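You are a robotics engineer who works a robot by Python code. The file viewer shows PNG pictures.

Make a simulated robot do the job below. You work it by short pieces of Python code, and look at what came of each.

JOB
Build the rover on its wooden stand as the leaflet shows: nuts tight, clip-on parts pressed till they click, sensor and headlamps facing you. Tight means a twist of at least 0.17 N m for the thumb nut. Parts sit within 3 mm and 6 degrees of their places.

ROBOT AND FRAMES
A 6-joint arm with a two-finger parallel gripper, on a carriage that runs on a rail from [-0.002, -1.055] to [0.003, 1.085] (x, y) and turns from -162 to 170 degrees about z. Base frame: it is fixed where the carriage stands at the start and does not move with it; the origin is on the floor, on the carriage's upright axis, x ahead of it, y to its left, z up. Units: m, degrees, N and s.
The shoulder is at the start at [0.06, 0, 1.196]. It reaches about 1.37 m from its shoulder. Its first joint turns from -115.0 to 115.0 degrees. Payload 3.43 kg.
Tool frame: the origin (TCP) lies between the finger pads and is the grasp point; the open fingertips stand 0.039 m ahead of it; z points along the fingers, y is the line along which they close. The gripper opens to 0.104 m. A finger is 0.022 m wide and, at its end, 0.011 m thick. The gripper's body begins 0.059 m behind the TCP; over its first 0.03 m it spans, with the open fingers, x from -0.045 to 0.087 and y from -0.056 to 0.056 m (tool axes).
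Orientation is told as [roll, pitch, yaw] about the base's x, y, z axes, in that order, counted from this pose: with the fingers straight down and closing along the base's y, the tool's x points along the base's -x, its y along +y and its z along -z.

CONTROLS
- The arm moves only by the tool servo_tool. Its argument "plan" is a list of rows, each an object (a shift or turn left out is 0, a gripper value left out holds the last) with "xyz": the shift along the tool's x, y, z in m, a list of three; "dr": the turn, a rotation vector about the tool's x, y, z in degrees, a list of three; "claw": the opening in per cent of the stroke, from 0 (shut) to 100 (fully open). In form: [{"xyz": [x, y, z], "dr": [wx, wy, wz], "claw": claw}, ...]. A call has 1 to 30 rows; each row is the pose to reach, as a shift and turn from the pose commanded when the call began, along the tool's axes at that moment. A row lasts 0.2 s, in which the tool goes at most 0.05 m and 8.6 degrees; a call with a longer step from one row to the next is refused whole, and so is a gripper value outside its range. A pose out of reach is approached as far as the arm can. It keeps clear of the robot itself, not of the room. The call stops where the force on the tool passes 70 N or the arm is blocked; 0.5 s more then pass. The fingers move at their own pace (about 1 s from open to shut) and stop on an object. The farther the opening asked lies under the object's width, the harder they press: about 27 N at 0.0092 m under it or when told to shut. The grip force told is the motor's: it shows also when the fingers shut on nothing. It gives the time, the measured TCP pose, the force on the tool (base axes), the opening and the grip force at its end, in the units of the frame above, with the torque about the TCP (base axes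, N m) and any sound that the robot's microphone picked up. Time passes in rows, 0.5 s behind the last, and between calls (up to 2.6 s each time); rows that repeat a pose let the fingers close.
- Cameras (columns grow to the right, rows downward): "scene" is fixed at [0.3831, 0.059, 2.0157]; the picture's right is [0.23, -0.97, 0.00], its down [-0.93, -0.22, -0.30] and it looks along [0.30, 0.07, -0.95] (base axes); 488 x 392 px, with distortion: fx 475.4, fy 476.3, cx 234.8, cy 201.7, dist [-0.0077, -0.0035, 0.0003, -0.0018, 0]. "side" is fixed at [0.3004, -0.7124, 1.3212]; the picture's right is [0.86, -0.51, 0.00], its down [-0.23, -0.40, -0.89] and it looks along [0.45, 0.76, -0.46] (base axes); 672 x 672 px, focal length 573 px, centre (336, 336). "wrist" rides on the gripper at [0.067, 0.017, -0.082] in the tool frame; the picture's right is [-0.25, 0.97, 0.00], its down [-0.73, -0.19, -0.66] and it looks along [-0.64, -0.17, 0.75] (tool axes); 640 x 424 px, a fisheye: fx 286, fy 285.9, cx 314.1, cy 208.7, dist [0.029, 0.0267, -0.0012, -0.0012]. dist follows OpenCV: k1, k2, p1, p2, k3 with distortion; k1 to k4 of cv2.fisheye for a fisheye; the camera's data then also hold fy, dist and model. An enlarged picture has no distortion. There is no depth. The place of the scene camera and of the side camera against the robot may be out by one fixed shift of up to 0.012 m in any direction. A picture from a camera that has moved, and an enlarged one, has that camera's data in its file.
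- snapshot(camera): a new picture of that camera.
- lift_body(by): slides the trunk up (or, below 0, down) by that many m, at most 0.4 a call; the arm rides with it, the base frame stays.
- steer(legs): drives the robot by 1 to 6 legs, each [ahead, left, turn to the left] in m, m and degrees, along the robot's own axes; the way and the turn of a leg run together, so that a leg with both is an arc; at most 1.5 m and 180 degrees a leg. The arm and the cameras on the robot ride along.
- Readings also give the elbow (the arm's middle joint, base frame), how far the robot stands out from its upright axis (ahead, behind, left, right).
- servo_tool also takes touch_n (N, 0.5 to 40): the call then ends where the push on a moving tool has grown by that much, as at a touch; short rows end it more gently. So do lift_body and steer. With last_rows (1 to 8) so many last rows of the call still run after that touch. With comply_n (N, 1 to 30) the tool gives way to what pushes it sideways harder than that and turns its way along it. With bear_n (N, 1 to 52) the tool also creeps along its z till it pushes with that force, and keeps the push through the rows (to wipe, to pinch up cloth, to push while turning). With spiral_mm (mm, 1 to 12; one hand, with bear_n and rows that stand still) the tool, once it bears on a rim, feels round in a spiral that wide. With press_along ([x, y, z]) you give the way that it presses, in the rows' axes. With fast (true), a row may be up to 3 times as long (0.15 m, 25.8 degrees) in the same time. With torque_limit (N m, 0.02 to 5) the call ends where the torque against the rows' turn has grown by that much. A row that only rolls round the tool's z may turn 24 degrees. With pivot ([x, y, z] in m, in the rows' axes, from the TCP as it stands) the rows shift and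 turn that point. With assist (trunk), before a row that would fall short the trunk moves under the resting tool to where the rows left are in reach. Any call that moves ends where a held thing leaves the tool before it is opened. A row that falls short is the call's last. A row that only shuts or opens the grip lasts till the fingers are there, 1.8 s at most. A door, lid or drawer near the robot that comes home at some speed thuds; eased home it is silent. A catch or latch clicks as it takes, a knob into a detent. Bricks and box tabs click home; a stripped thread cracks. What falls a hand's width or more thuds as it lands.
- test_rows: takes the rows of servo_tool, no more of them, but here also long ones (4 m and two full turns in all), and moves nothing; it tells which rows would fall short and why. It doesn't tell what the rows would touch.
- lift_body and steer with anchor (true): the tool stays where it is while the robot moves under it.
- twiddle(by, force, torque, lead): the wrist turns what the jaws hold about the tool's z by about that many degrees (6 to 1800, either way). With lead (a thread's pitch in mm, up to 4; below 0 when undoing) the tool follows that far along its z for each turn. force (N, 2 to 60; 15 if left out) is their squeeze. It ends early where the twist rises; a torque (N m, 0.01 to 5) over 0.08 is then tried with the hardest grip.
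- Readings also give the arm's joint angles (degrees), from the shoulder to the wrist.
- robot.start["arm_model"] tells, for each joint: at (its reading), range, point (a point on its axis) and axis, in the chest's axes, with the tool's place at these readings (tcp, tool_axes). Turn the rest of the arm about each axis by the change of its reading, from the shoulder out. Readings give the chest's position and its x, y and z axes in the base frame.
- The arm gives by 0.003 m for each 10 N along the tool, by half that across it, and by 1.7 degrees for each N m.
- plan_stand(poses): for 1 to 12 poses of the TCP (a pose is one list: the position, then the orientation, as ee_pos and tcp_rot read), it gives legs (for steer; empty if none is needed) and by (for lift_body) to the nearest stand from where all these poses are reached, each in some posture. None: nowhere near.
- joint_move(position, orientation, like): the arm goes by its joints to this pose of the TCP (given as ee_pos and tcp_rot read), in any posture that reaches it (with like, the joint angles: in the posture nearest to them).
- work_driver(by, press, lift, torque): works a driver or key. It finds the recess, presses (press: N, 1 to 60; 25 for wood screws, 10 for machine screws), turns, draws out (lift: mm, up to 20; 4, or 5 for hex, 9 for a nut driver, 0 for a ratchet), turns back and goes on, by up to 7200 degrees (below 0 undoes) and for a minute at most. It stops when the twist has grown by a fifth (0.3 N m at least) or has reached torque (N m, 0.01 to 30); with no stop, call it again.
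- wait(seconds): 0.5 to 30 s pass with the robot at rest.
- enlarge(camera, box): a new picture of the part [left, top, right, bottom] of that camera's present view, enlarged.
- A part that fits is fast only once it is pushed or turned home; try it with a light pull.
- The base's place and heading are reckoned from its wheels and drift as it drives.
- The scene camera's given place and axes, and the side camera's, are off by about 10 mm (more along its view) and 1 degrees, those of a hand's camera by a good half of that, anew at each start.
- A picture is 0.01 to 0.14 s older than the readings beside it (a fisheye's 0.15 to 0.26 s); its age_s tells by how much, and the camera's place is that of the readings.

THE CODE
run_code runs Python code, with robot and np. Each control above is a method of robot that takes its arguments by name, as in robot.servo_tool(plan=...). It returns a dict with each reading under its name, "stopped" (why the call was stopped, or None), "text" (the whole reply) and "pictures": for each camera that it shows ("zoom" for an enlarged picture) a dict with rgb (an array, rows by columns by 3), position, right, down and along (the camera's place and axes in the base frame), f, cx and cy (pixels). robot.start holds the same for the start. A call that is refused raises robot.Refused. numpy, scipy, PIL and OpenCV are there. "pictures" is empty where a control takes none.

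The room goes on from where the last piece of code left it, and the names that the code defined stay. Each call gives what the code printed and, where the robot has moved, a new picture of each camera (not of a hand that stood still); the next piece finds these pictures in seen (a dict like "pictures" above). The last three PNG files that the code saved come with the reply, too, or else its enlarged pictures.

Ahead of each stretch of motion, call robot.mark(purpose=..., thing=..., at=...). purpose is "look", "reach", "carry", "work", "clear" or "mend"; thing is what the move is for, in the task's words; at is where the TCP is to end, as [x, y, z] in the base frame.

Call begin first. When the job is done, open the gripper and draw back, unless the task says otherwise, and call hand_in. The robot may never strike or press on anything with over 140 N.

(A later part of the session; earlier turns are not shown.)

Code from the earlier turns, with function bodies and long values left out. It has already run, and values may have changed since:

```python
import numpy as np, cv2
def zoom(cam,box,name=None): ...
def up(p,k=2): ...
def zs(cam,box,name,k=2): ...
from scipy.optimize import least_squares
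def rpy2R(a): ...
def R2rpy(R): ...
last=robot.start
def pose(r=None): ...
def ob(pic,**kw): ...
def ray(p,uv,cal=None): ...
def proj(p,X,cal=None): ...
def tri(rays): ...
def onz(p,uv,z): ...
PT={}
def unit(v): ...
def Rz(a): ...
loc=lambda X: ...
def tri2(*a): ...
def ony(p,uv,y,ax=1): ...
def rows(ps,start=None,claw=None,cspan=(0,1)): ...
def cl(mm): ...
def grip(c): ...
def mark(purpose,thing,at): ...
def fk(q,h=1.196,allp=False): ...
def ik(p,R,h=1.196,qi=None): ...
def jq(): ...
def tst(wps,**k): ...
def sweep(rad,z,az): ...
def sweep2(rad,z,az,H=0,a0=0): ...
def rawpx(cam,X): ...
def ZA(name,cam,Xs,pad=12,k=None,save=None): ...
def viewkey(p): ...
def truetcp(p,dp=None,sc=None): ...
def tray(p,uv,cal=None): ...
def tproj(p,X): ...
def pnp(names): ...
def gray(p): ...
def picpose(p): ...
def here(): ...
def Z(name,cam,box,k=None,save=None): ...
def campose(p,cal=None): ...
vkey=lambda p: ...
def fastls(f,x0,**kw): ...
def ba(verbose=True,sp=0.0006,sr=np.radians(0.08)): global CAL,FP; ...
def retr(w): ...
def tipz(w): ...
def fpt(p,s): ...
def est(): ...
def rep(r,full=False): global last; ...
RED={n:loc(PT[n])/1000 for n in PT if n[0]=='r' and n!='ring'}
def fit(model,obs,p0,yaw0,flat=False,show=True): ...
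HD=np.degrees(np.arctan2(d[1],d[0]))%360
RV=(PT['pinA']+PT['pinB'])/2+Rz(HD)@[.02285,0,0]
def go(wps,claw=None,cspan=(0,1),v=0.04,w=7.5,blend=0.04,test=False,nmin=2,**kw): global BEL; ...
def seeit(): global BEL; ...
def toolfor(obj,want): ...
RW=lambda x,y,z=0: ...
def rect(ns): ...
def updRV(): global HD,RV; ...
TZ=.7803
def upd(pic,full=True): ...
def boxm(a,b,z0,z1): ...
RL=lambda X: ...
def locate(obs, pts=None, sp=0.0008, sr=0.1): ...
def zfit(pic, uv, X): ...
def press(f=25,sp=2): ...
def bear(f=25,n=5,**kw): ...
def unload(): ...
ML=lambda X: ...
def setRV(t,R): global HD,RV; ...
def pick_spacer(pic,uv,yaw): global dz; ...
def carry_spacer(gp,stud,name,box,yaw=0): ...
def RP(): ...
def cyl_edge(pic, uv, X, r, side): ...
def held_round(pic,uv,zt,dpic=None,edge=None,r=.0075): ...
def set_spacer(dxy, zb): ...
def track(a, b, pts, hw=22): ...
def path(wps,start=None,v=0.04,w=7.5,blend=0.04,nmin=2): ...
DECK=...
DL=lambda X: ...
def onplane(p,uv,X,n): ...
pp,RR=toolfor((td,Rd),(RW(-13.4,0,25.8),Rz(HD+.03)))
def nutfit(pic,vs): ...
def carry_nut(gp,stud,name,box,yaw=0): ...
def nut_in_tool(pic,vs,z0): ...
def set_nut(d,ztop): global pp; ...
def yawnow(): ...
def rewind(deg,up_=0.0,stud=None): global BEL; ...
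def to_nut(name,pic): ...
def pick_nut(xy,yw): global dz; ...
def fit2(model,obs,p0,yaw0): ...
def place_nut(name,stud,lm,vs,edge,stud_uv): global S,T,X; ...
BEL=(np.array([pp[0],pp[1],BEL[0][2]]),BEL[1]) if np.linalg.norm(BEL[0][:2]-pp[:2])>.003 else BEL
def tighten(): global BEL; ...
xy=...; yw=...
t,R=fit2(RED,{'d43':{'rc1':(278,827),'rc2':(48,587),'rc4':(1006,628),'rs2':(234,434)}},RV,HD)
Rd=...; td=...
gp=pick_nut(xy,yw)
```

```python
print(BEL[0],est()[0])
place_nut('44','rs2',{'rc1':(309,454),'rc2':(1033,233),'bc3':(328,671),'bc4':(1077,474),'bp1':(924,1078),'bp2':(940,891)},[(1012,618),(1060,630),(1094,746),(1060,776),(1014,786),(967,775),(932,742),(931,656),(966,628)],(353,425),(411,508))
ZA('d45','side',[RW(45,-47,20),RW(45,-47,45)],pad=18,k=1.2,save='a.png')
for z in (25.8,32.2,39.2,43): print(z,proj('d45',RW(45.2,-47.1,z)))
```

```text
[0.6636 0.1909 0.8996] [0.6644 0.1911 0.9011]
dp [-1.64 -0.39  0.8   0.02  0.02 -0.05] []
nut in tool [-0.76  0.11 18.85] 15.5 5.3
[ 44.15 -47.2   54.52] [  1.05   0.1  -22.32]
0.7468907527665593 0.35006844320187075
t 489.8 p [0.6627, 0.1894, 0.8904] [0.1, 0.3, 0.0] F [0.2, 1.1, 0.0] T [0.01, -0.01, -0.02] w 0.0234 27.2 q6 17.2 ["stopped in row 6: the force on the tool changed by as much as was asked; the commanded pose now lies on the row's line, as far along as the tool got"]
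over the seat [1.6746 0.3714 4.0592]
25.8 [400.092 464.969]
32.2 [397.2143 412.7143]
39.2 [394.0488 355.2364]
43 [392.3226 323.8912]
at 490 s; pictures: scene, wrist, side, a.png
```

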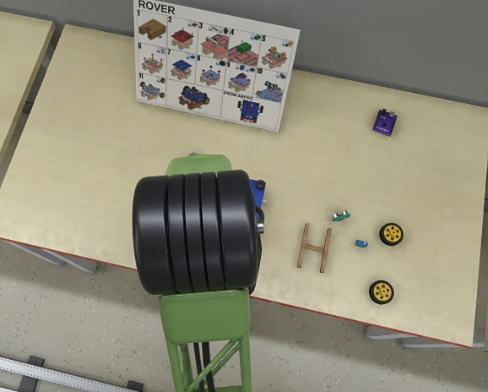

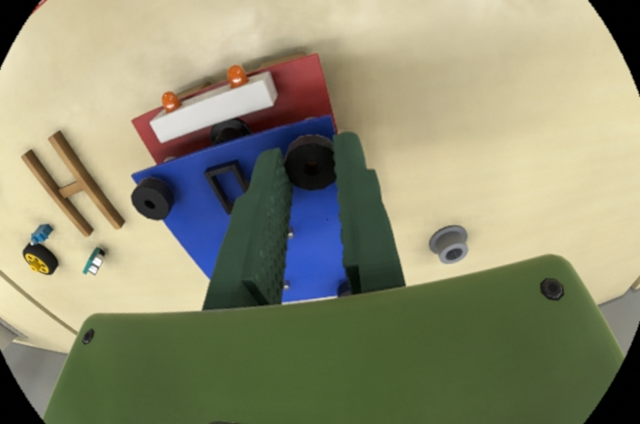

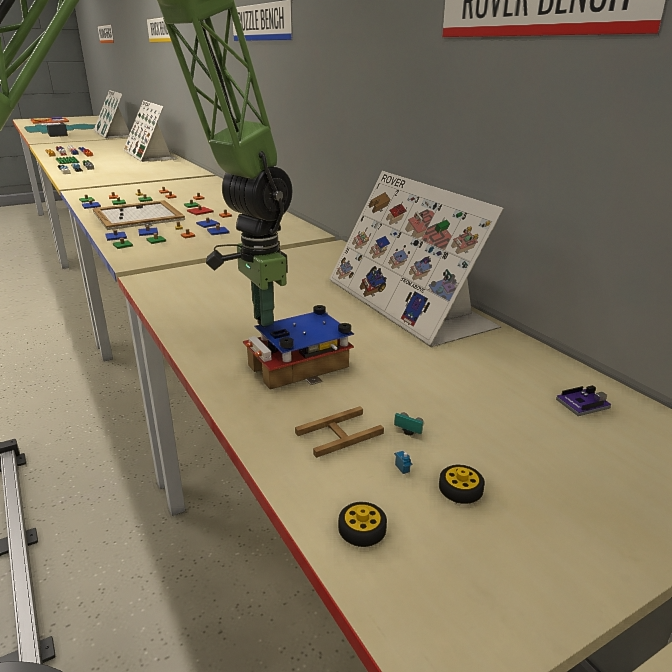

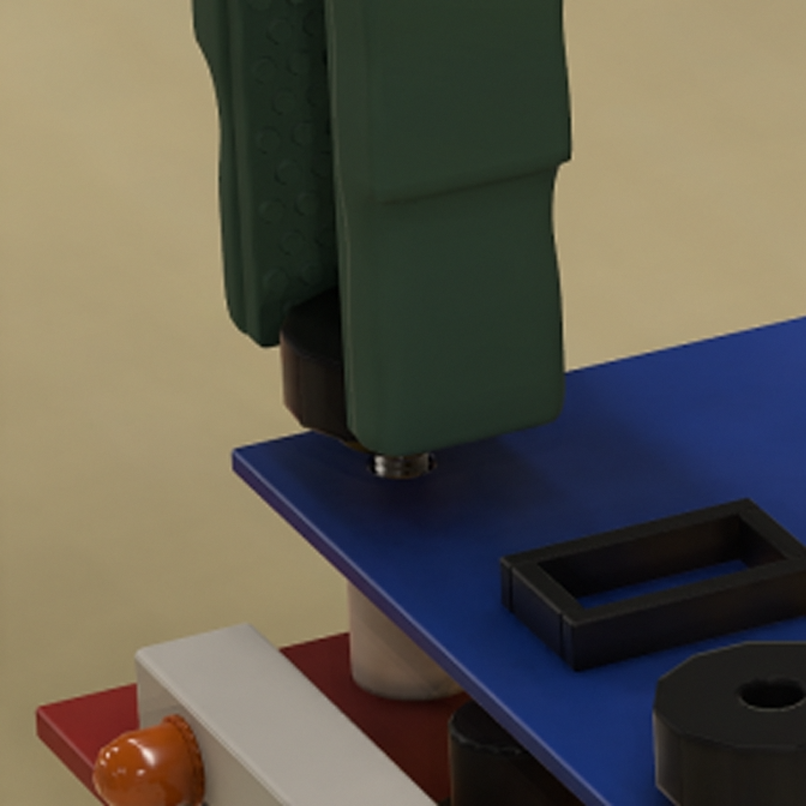

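```python
pp=pp+np.array([.0008,0,0])
r=tighten()
ZA('n4t','side',[RW(45,-47,20),RW(45,-47,45)],pad=30,k=1.2,save='a.png')
for z in (39.2,43): print(z,proj('n4t',RW(45.2,-47.1,z)))
ZA('dS','side',[PT['srv']+[0,.01,-.015],[.77,-.135,.80]],pad=28,k=1.8,save='b.png')
ZA('sS','scene',[PT['srv']+[0,.01,-.015],[.77,-.135,.80]],pad=22,k=2,save='c.png')
```

```text
t 555.3 p [0.6643, 0.191, 0.8851] [0.0, 0.1, -131.1] F [-0.5, -0.2, 0.6] T [0.03, -0.03, -0.01] w 0.0352 0.1 q6 148.5 ['mean force: [0.1, -0.18, -0.09]', 'fingers rolled: 1210.0', 'strokes: 8']
None
q6 148.5
t 558.1 p [0.6637, 0.1904, 0.8883] [0.2, 0.0, 49.0] F [-0.1, -0.5, -0.3] T [0.01, -0.01, -0.02] w 0.0352 0.1 q6 -32.2 
t 581.2 p [0.6639, 0.19, 0.8863] [0.1, -0.1, 21.0] F [0.1, -0.2, 0.1] T [0.0, -0.01, -0.01] w 0.0352 0.1 q6 -3.8 ['mean force: [-0.16, -0.11, 0.11]', 'fingers rolled: 249.0', 'strokes: 4']
the twist at the wrist rose to the torque asked for
39.2 [397.0492 371.1821]
43 [395.8983 350.285 ]
at 581 s; pictures: scene, wrist, side, a.png, b.png, c.png
```

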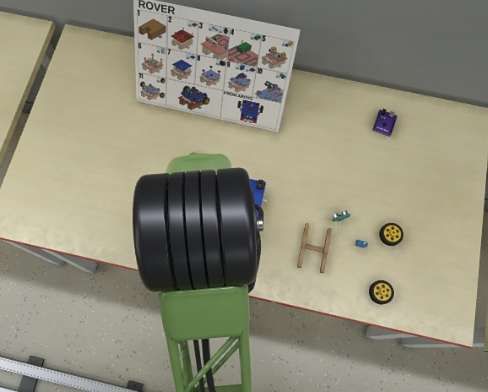

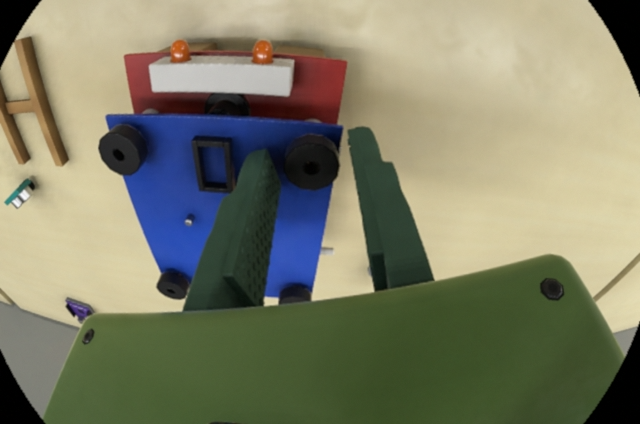

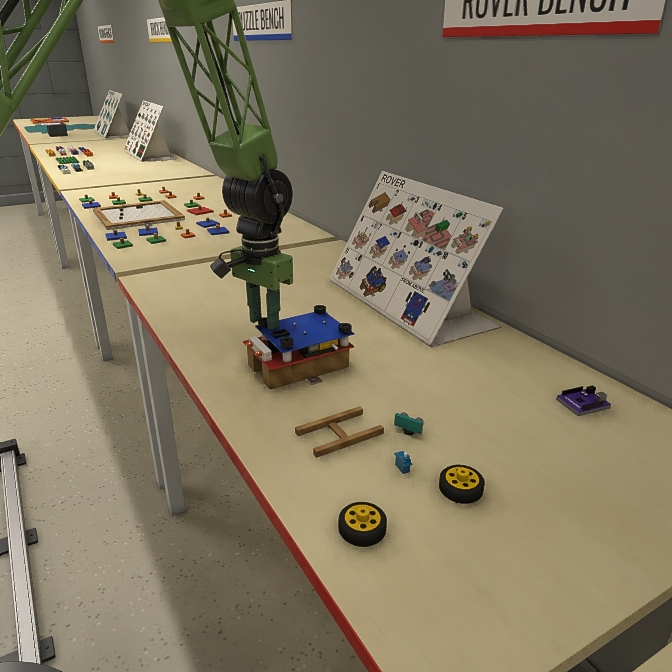

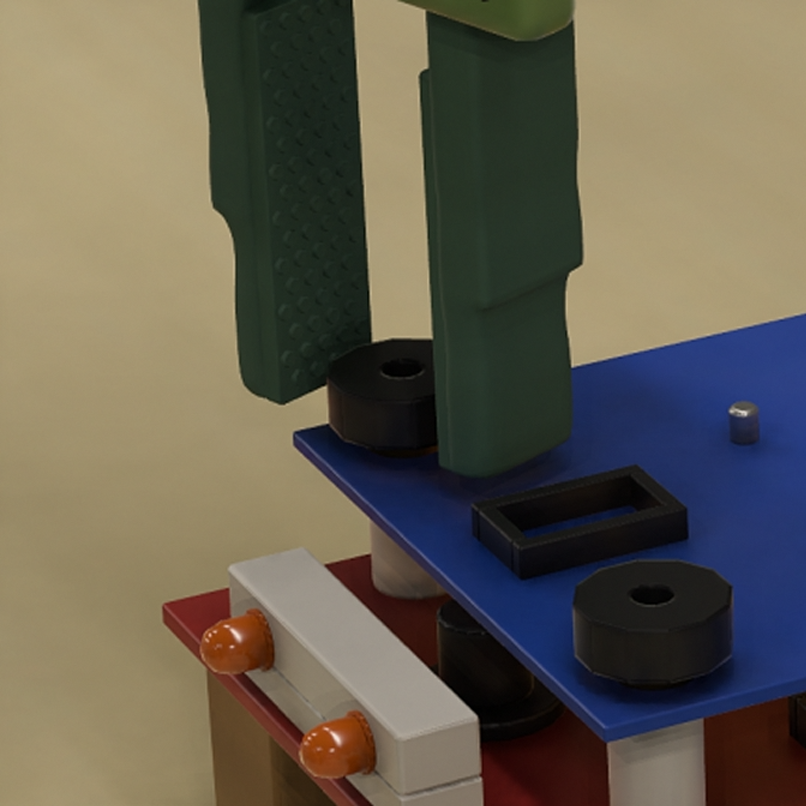

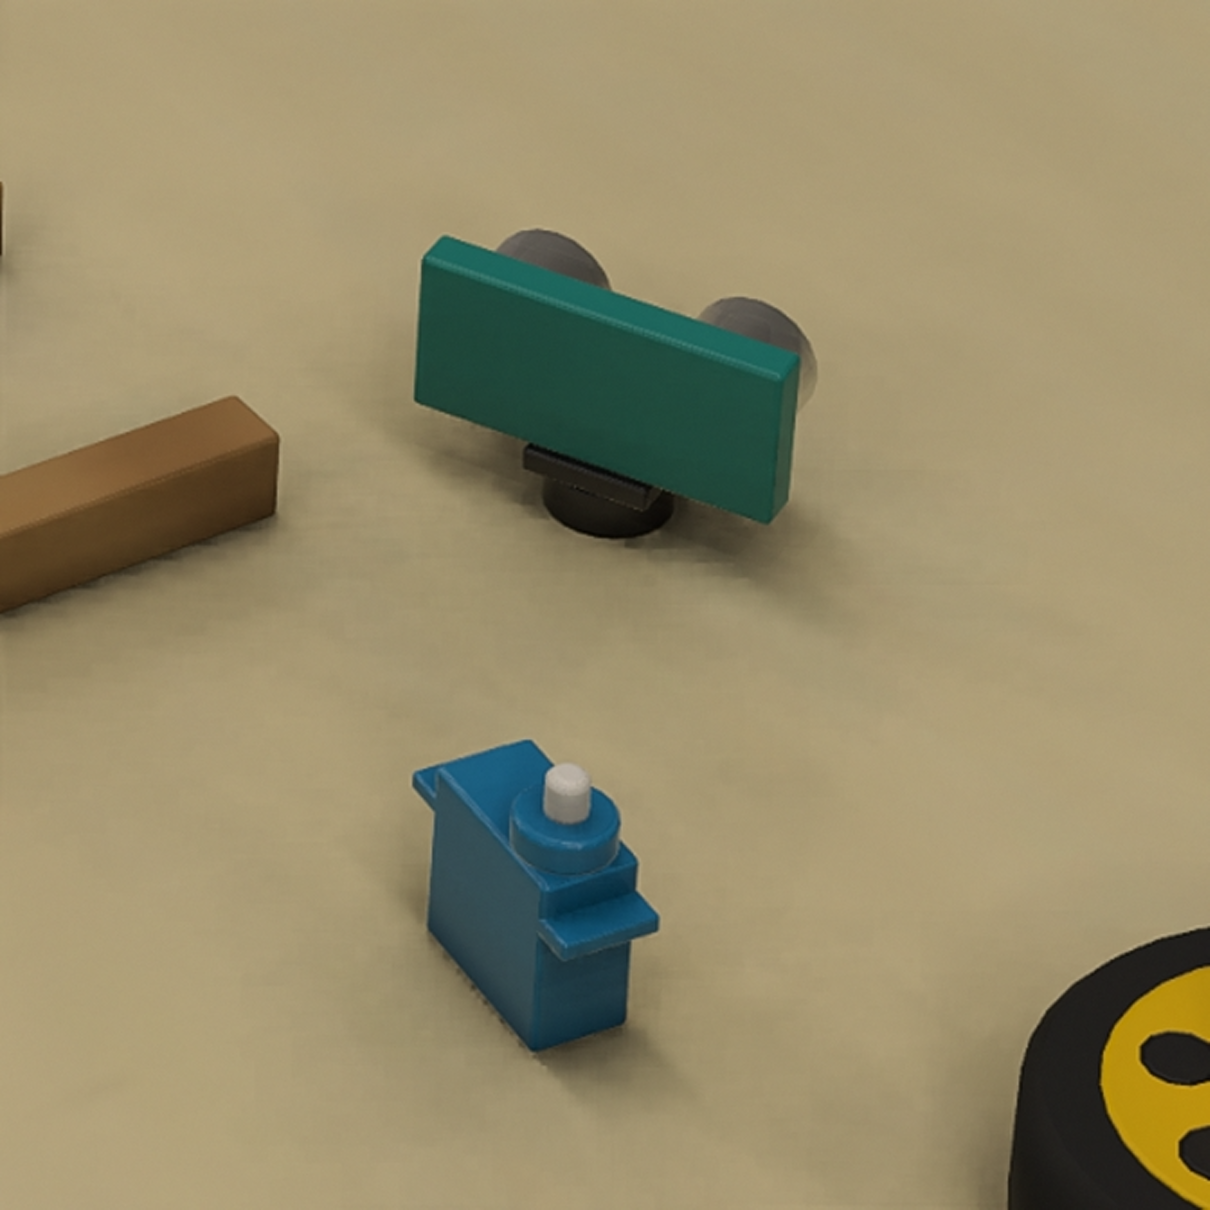

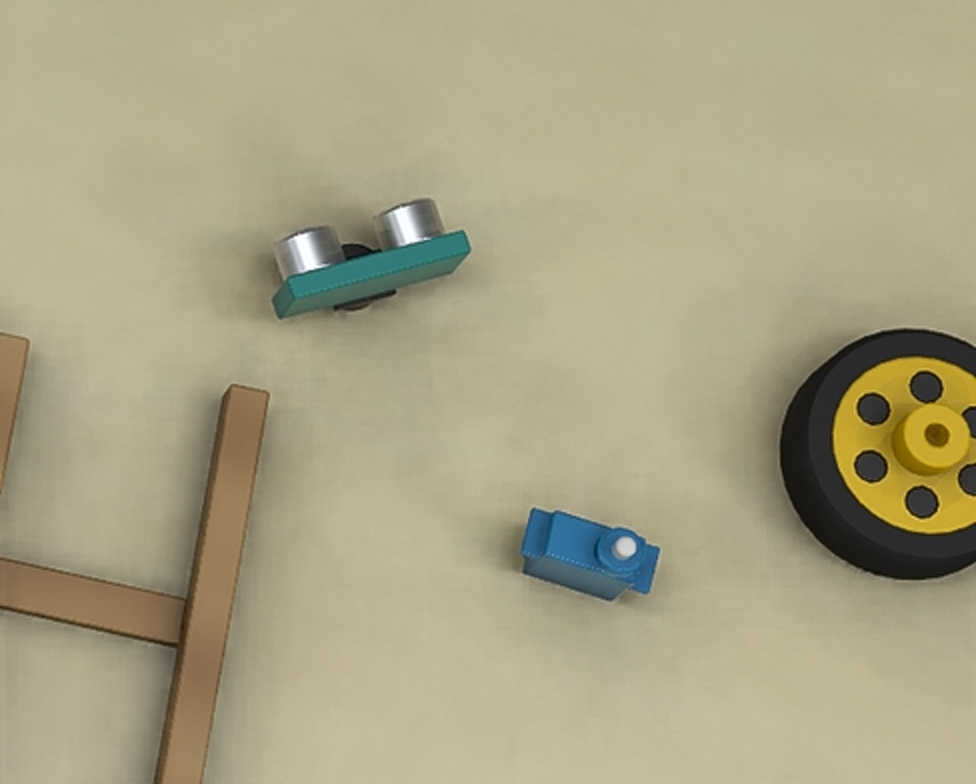

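```python
Z('lfA','side',[395,228,485,318],k=2,save='a.png')
Z('lfB','side',[330,250,440,340],k=2,save='b.png')
Z('lfC','scene',[215,60,300,130],k=2.4,save='c.png')
for nm,a,b in [('shaft',(567,775),(624,546)),('bodyTL',(438,771),(549,548)),('bodyTR',(531,742),(557,510)),('bot -x+y',(429,931),(526,572)),('bot -x-y',(534,1049),(611,600)),('sen top back +y',(424,257),(297,296)),('sen top front +y',(444,237),(288,278)),('sen top back -y',(782,379),(470,250)),('sen top front -y',(799,353),(464,231)),('sen bot back +y',(415,401),(281,318))]:
    print(nm,tri2('dS',a,'sS',b))
```

```text
shaft (array([ 0.7028, -0.1981,  0.8105]), np.float64(0.0001667574764783122))
bodyTL (array([ 0.6996, -0.1819,  0.8017]), np.float64(0.0009626762609902112))
bodyTR (array([ 0.7102, -0.1828,  0.8017]), np.float64(6.0367316758778895e-05))
bot -x+y (array([ 0.6988, -0.182 ,  0.7801]), np.float64(0.00021583422452985595))
bot -x-y (array([ 0.6967, -0.2035,  0.7802]), np.float64(0.00010413481816403635))
sen top back +y (array([ 0.7469, -0.1113,  0.8097]), np.float64(0.00024761050382889163))
sen top front +y (array([ 0.7513, -0.1086,  0.8092]), np.float64(6.985307421221702e-05))
sen top back -y (array([ 0.7682, -0.151 ,  0.8091]), np.float64(9.900296358329729e-05))
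sen top front -y (array([ 0.7724, -0.1487,  0.8099]), np.float64(7.586723951817377e-05))
sen bot back +y (array([ 0.7467, -0.1114,  0.7893]), np.float64(0.00017686355338928611))
at 581 s; pictures: a.png, b.png, c.png
```

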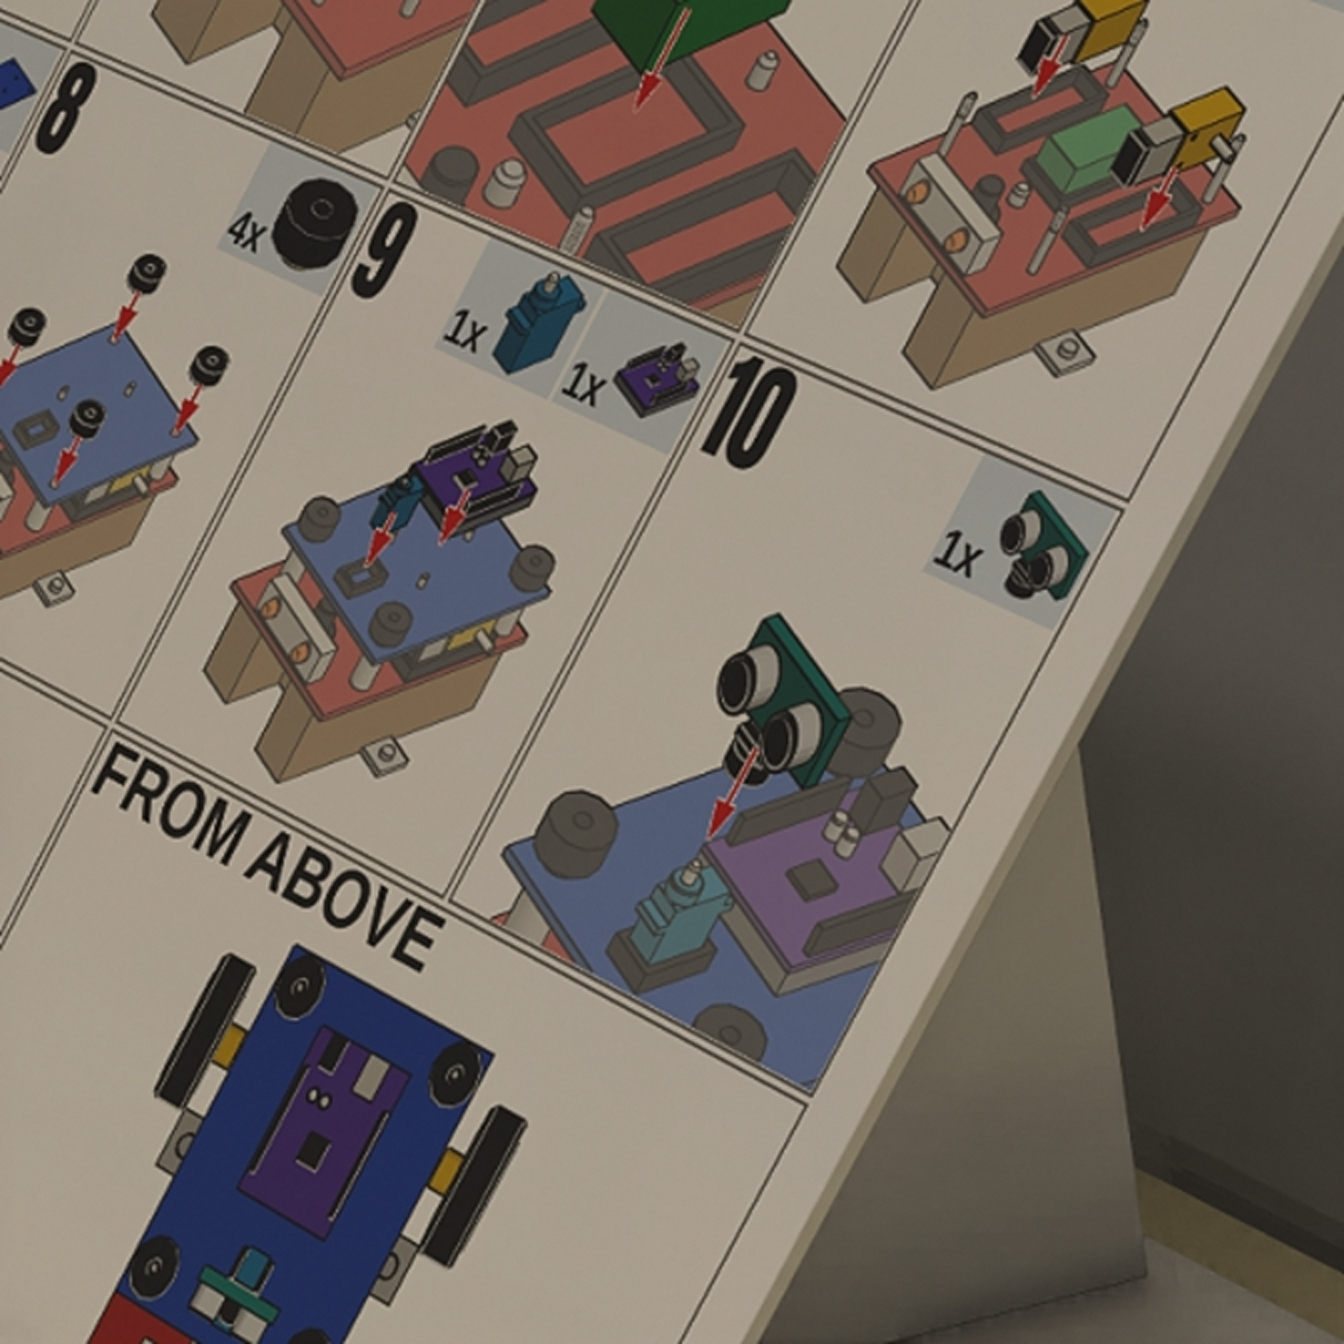

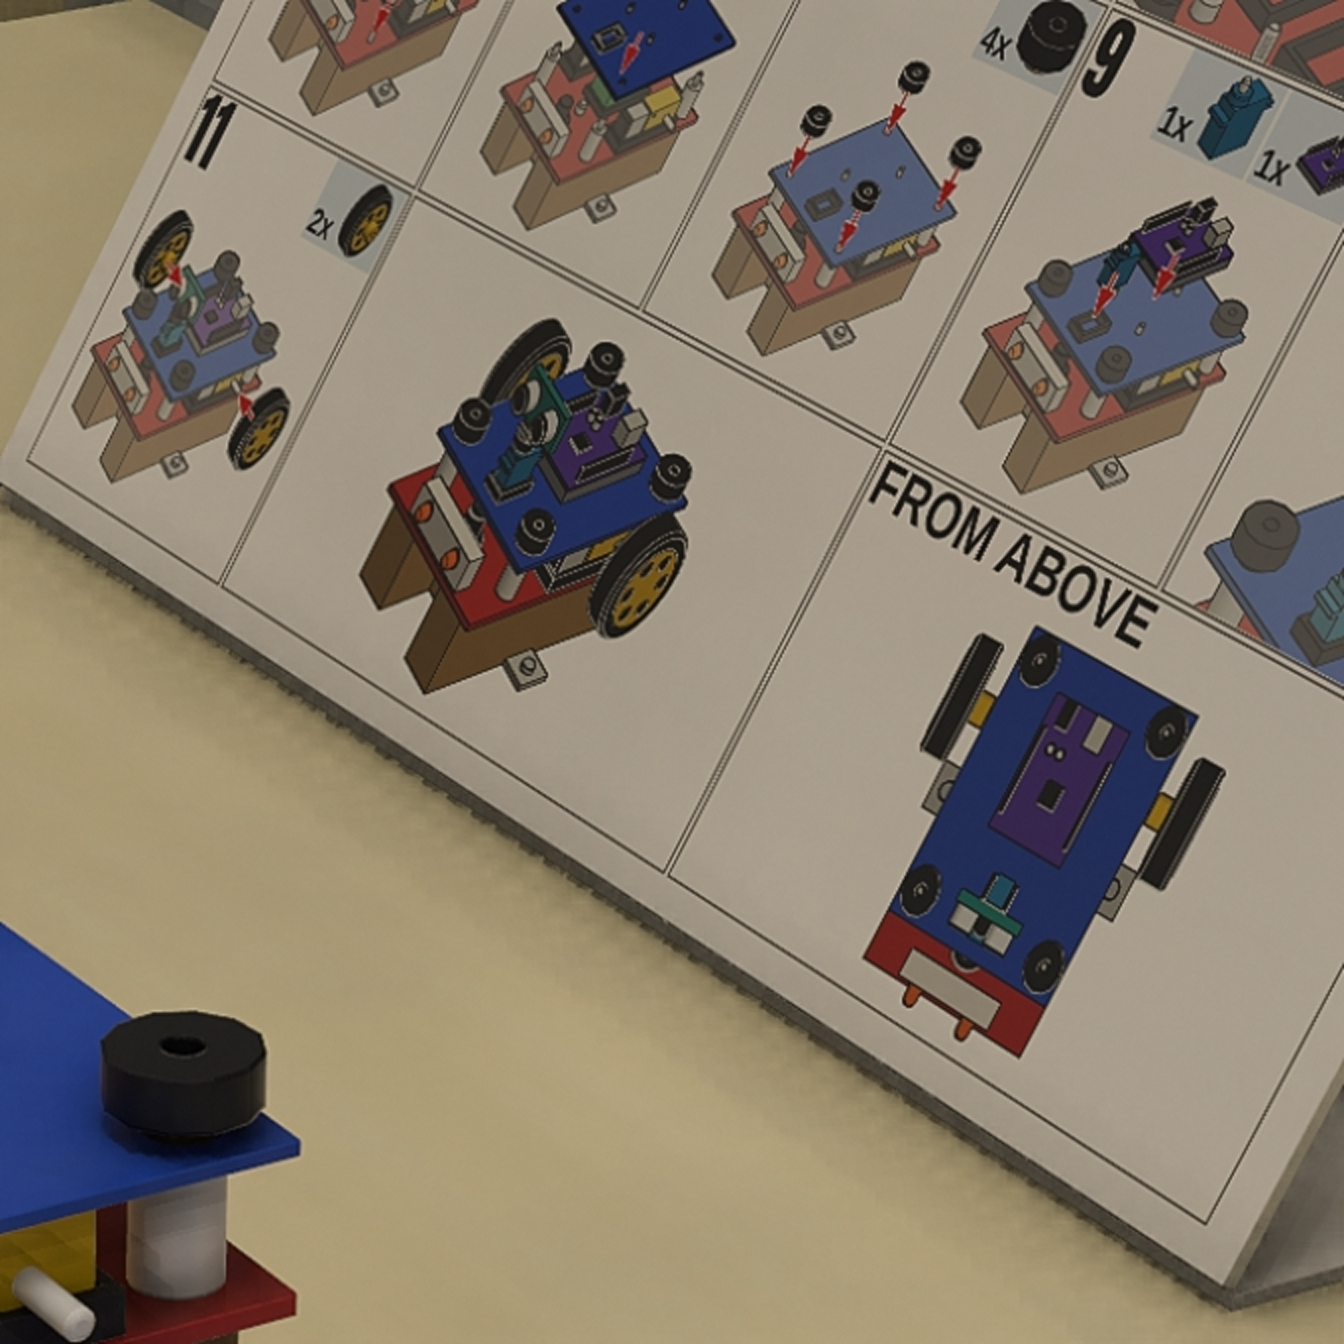

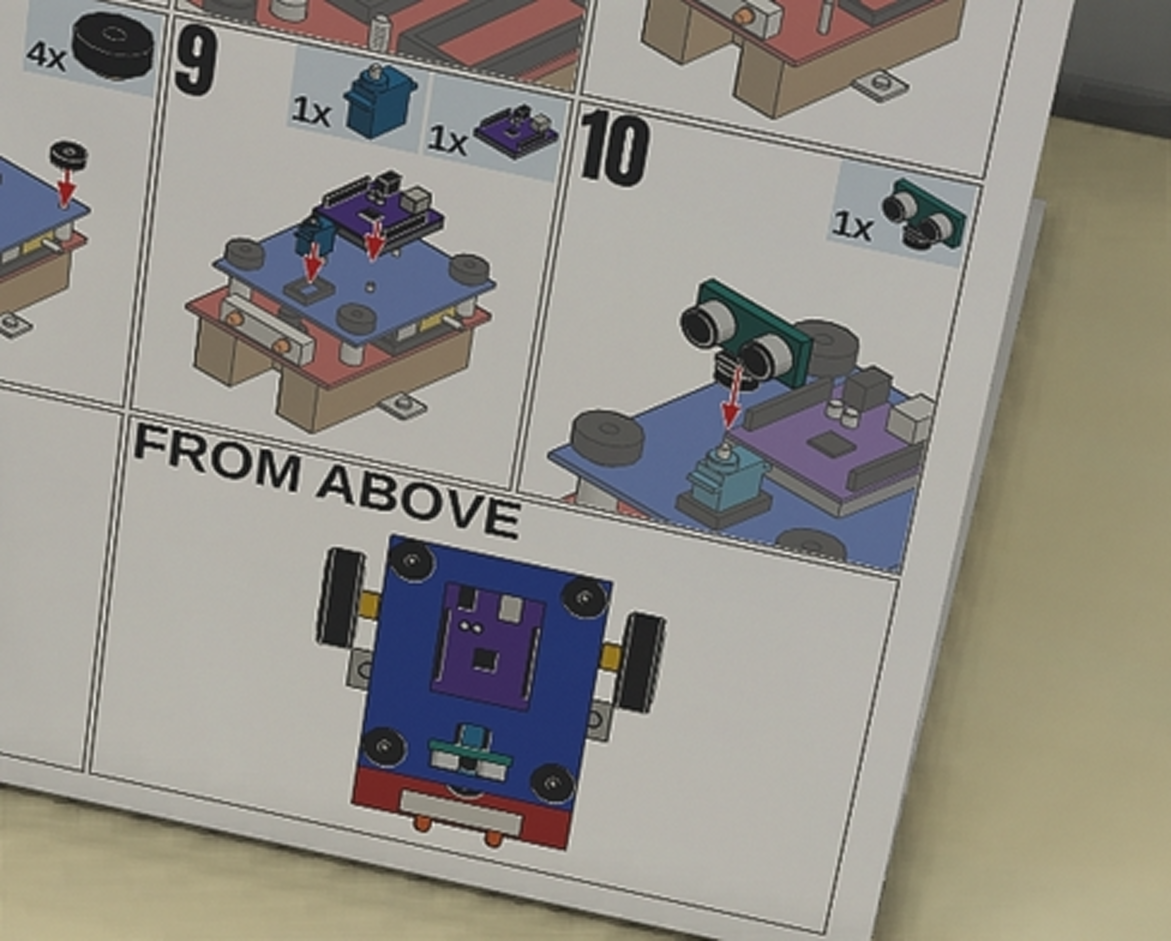

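```python
def fitdim(mk,d0,obs,p0,yaw0):
    oo=[(p,n,np.array(uv,float)) for p,d in obs.items() for n,uv in d.items()]
    def f(x):
        M=mk(*x[3:]);t=np.array([x[0],x[1],p0[2]]);R=Rz(x[2]);return np.concatenate([proj(p,t+R@M[n])-uv for p,n,uv in oo])
    s=least_squares(f,np.r_[p0[0],p0[1],yaw0,d0],x_scale=[1e-3,1e-3,1]+[1]*len(d0),loss='soft_l1',f_scale=3)
    print('fitdim',s.x.round(4),'rms',np.sqrt(np.mean(s.fun**2)).round(1),[(p,n,e.round().tolist()) for (p,n,_),e in zip(oo,s.fun.reshape(-1,2)) if np.linalg.norm(e)>5]);return np.array([s.x[0],s.x[1],p0[2]]),Rz(s.x[2]),s.x[3:]
# servo-local +x = shaft end
def srvm(a,b,h,sx,sz):
    M=boxm(a,b,0,h);M['sh']=np.array([sx,0,sz])/1000;return M
# heading -95.6: +x = world -y ; left(+y local) = world +x
ts,Rs,ds=fitdim(srvm,[11,5.8,21.6,5,30.3],{'dS':{'bBR':(428,931),'bFR':(534,1051),'bFL':(627,1021),'tBR':(437,768),'tBL':(531,739),'tFL':(638,858),'tFR':(541,888),'sh':(568,774)},'sS':{'sh':(624,546),'bBR':(525,572),'bFR':(611,601),'tBL':(556,509)}},[.703,-.193,.7800],-95.6)
Z('w46','wrist',[100,30,350,260],k=2,save='a.png')
ZA('d46','side',[RW(35,0,26),RW(20,10,30),RW(50,-10,30)],pad=14,k=1.2,save='b.png')
```

```text
fitdim [  0.7034  -0.1931 -95.1861  10.9641   5.8483  21.9068   5.0453  30.6287] rms 1.1 []
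at 581 s; pictures: a.png, b.png
```

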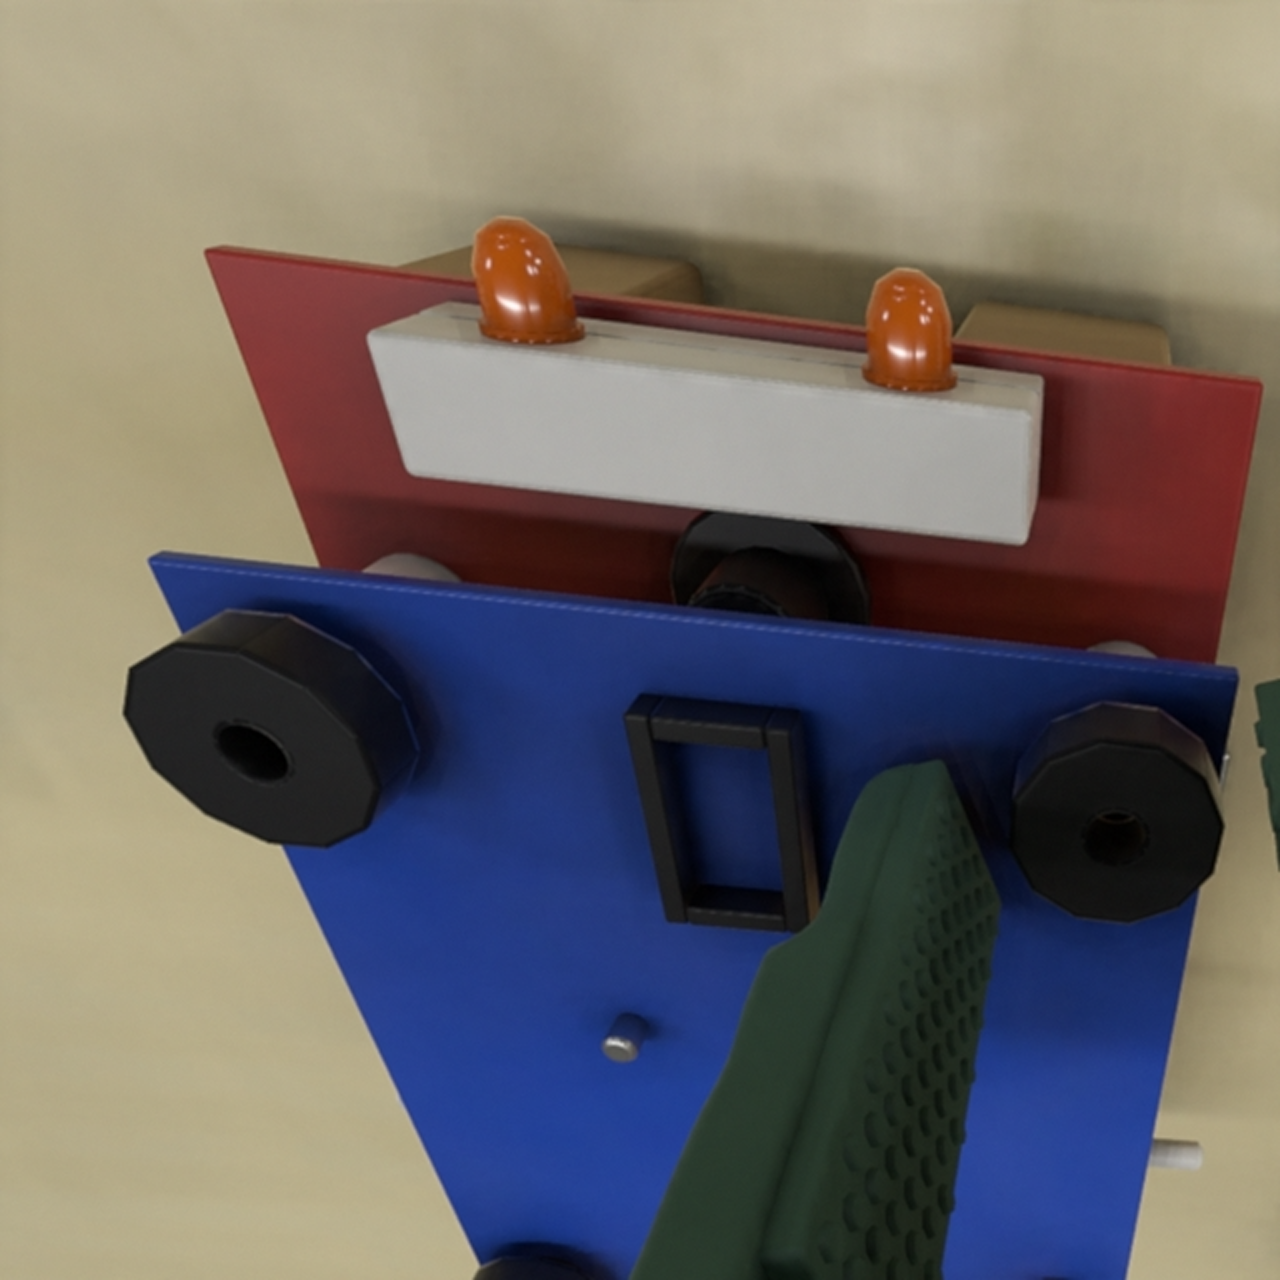

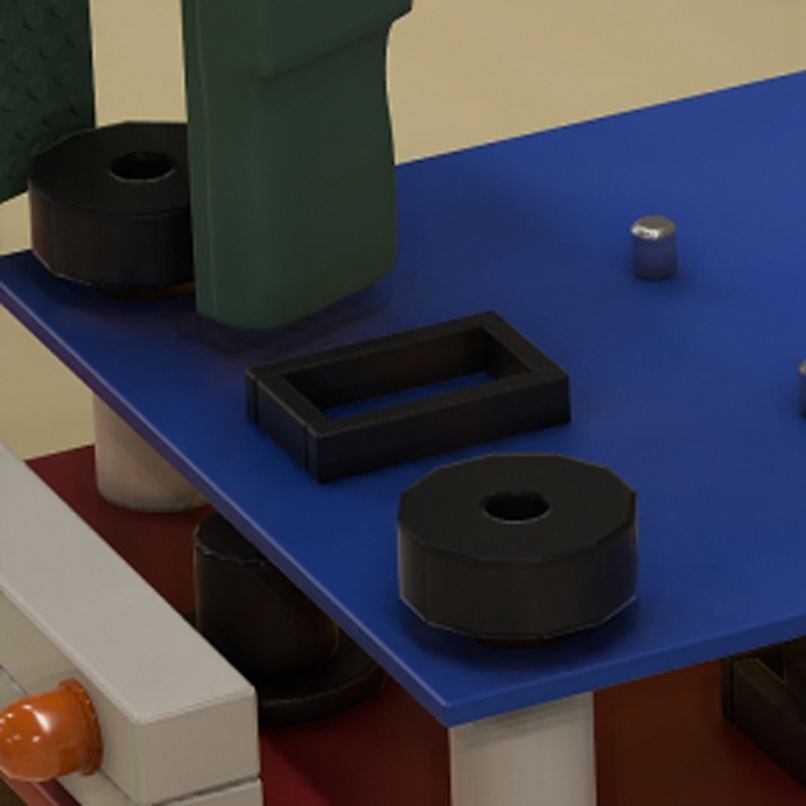

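```python
td,Rd=fit2(DECK,{'d46':{'bc3':(444,709),'bp2':(654,223)},'n4t':{'bc3':(607,729),'bc4':(293,433),'bp2':(744,407)}},td,180);DPT={n:td+Rd@v for n,v in DECK.items()}
DL=lambda X:Rd.T@(np.array(X)-td)*1000
DW=lambda *a:td+Rd@np.array(a)/1000
for uv in [(281,376),(483,327),(531,371),(326,422),(246,372),(492,311),(569,374),(320,433)]: print(DL(onz('d46',uv,td[2]+.0053)))
locate({'w46':{'bc3':(148,561),'bc4':(1237,679),'bp3':(621,1046)}},DPT)
for uv in [(655,741),(767,750),(785,915),(687,908),(625,717),(791,732),(807,933),(667,921)]: print(DL(onz('w46',uv,td[2]+.0053)))
sp=np.array([ts[0],ts[1],TZ+.008+tipz(.0117)]);ys=180-95.2
go([(BEL[0]+[0,0,.035],None),(np.array([sp[0],sp[1]+.015,.915]),[0,0,ys]),(sp+[0,0,.04],None)],blend=.015,test=True)
```

```text
fit2 [  0.7219   0.1438 179.9473] rms 2.2 []
[60.2592 -7.4421  5.3   ]
[36.2286 -7.6005  5.3   ]
[36.4307  4.6582  5.3   ]
[60.7193  4.9624  5.3   ]
[ 63.1169 -10.1728   5.3   ]
[ 33.6541 -10.6996   5.3   ]
[33.2053  7.3198  5.3   ]
[62.371   7.0199  5.3   ]
dp [-1.18  0.41 -0.11  0.04 -0.05 -0.07] []
[60.2507  6.5755  5.3   ]
[60.5655 -6.2269  5.3   ]
[36.444  -6.0723  5.3   ]
[36.1117  6.5449  5.3   ]
[62.9527  9.4671  5.3   ]
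[63.221  -9.2165  5.3   ]
[33.7551 -8.7014  5.3   ]
[33.6308  9.494   5.3   ]
16 every row is in reach
at 581 s; pictures: scene, wrist, side
```

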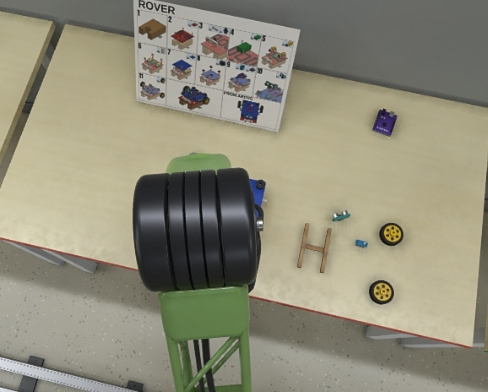

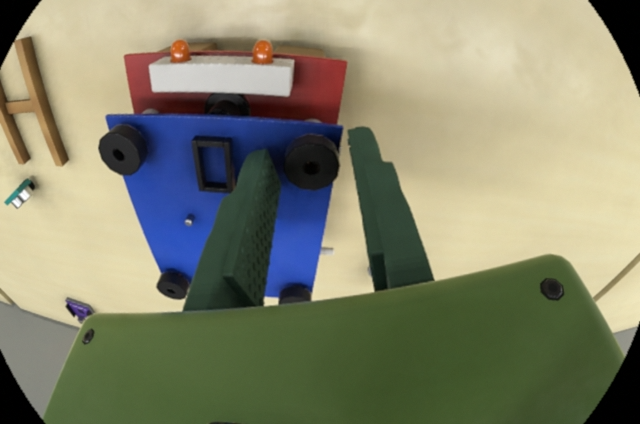

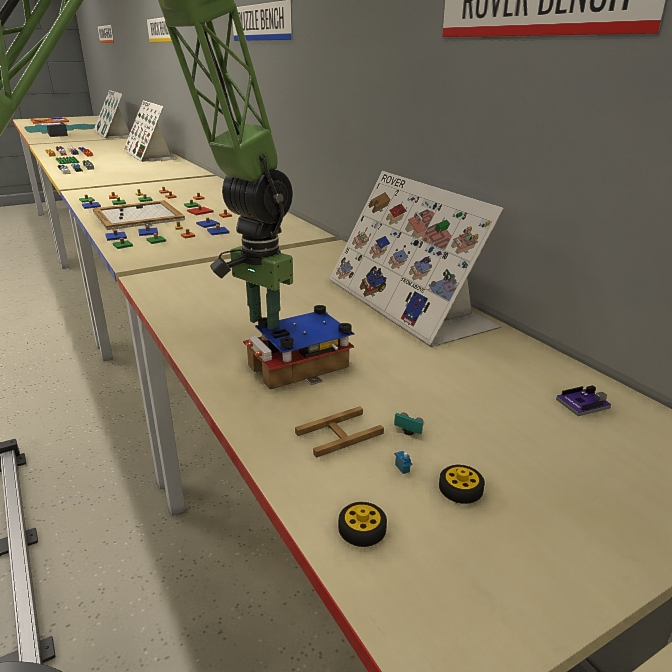

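```python
FRC=np.array([48.85,0,0])
mark('clear','thumb nut',BEL[0]+[0,0,.03]); mark('reach','servo',sp)
go([(BEL[0]+[0,0,.035],None),(np.array([sp[0],sp[1]+.015,.915]),[0,0,ys]),(sp+[0,0,.036],None)],claw=cl(30),cspan=(.3,1),blend=.015)
Z('w47','wrist',[245,70,385,210],k=1.4,save='a.png')
ZA('d47','side',[RW(80,-60,0),RW(80,60,0),RW(-85,60,0),RW(-85,-60,40)],pad=8,k=1.6,save='b.png')
```

```text
t 584.5 p [0.7049, -0.1939, 0.8475] [-0.1, -0.1, 84.9] F [0.0, 0.6, 0.0] T [0.02, -0.04, 0.02] w 0.0302 0.0 q6 -101.9
at 585 s; pictures: scene, wrist, side, a.png, b.png
```

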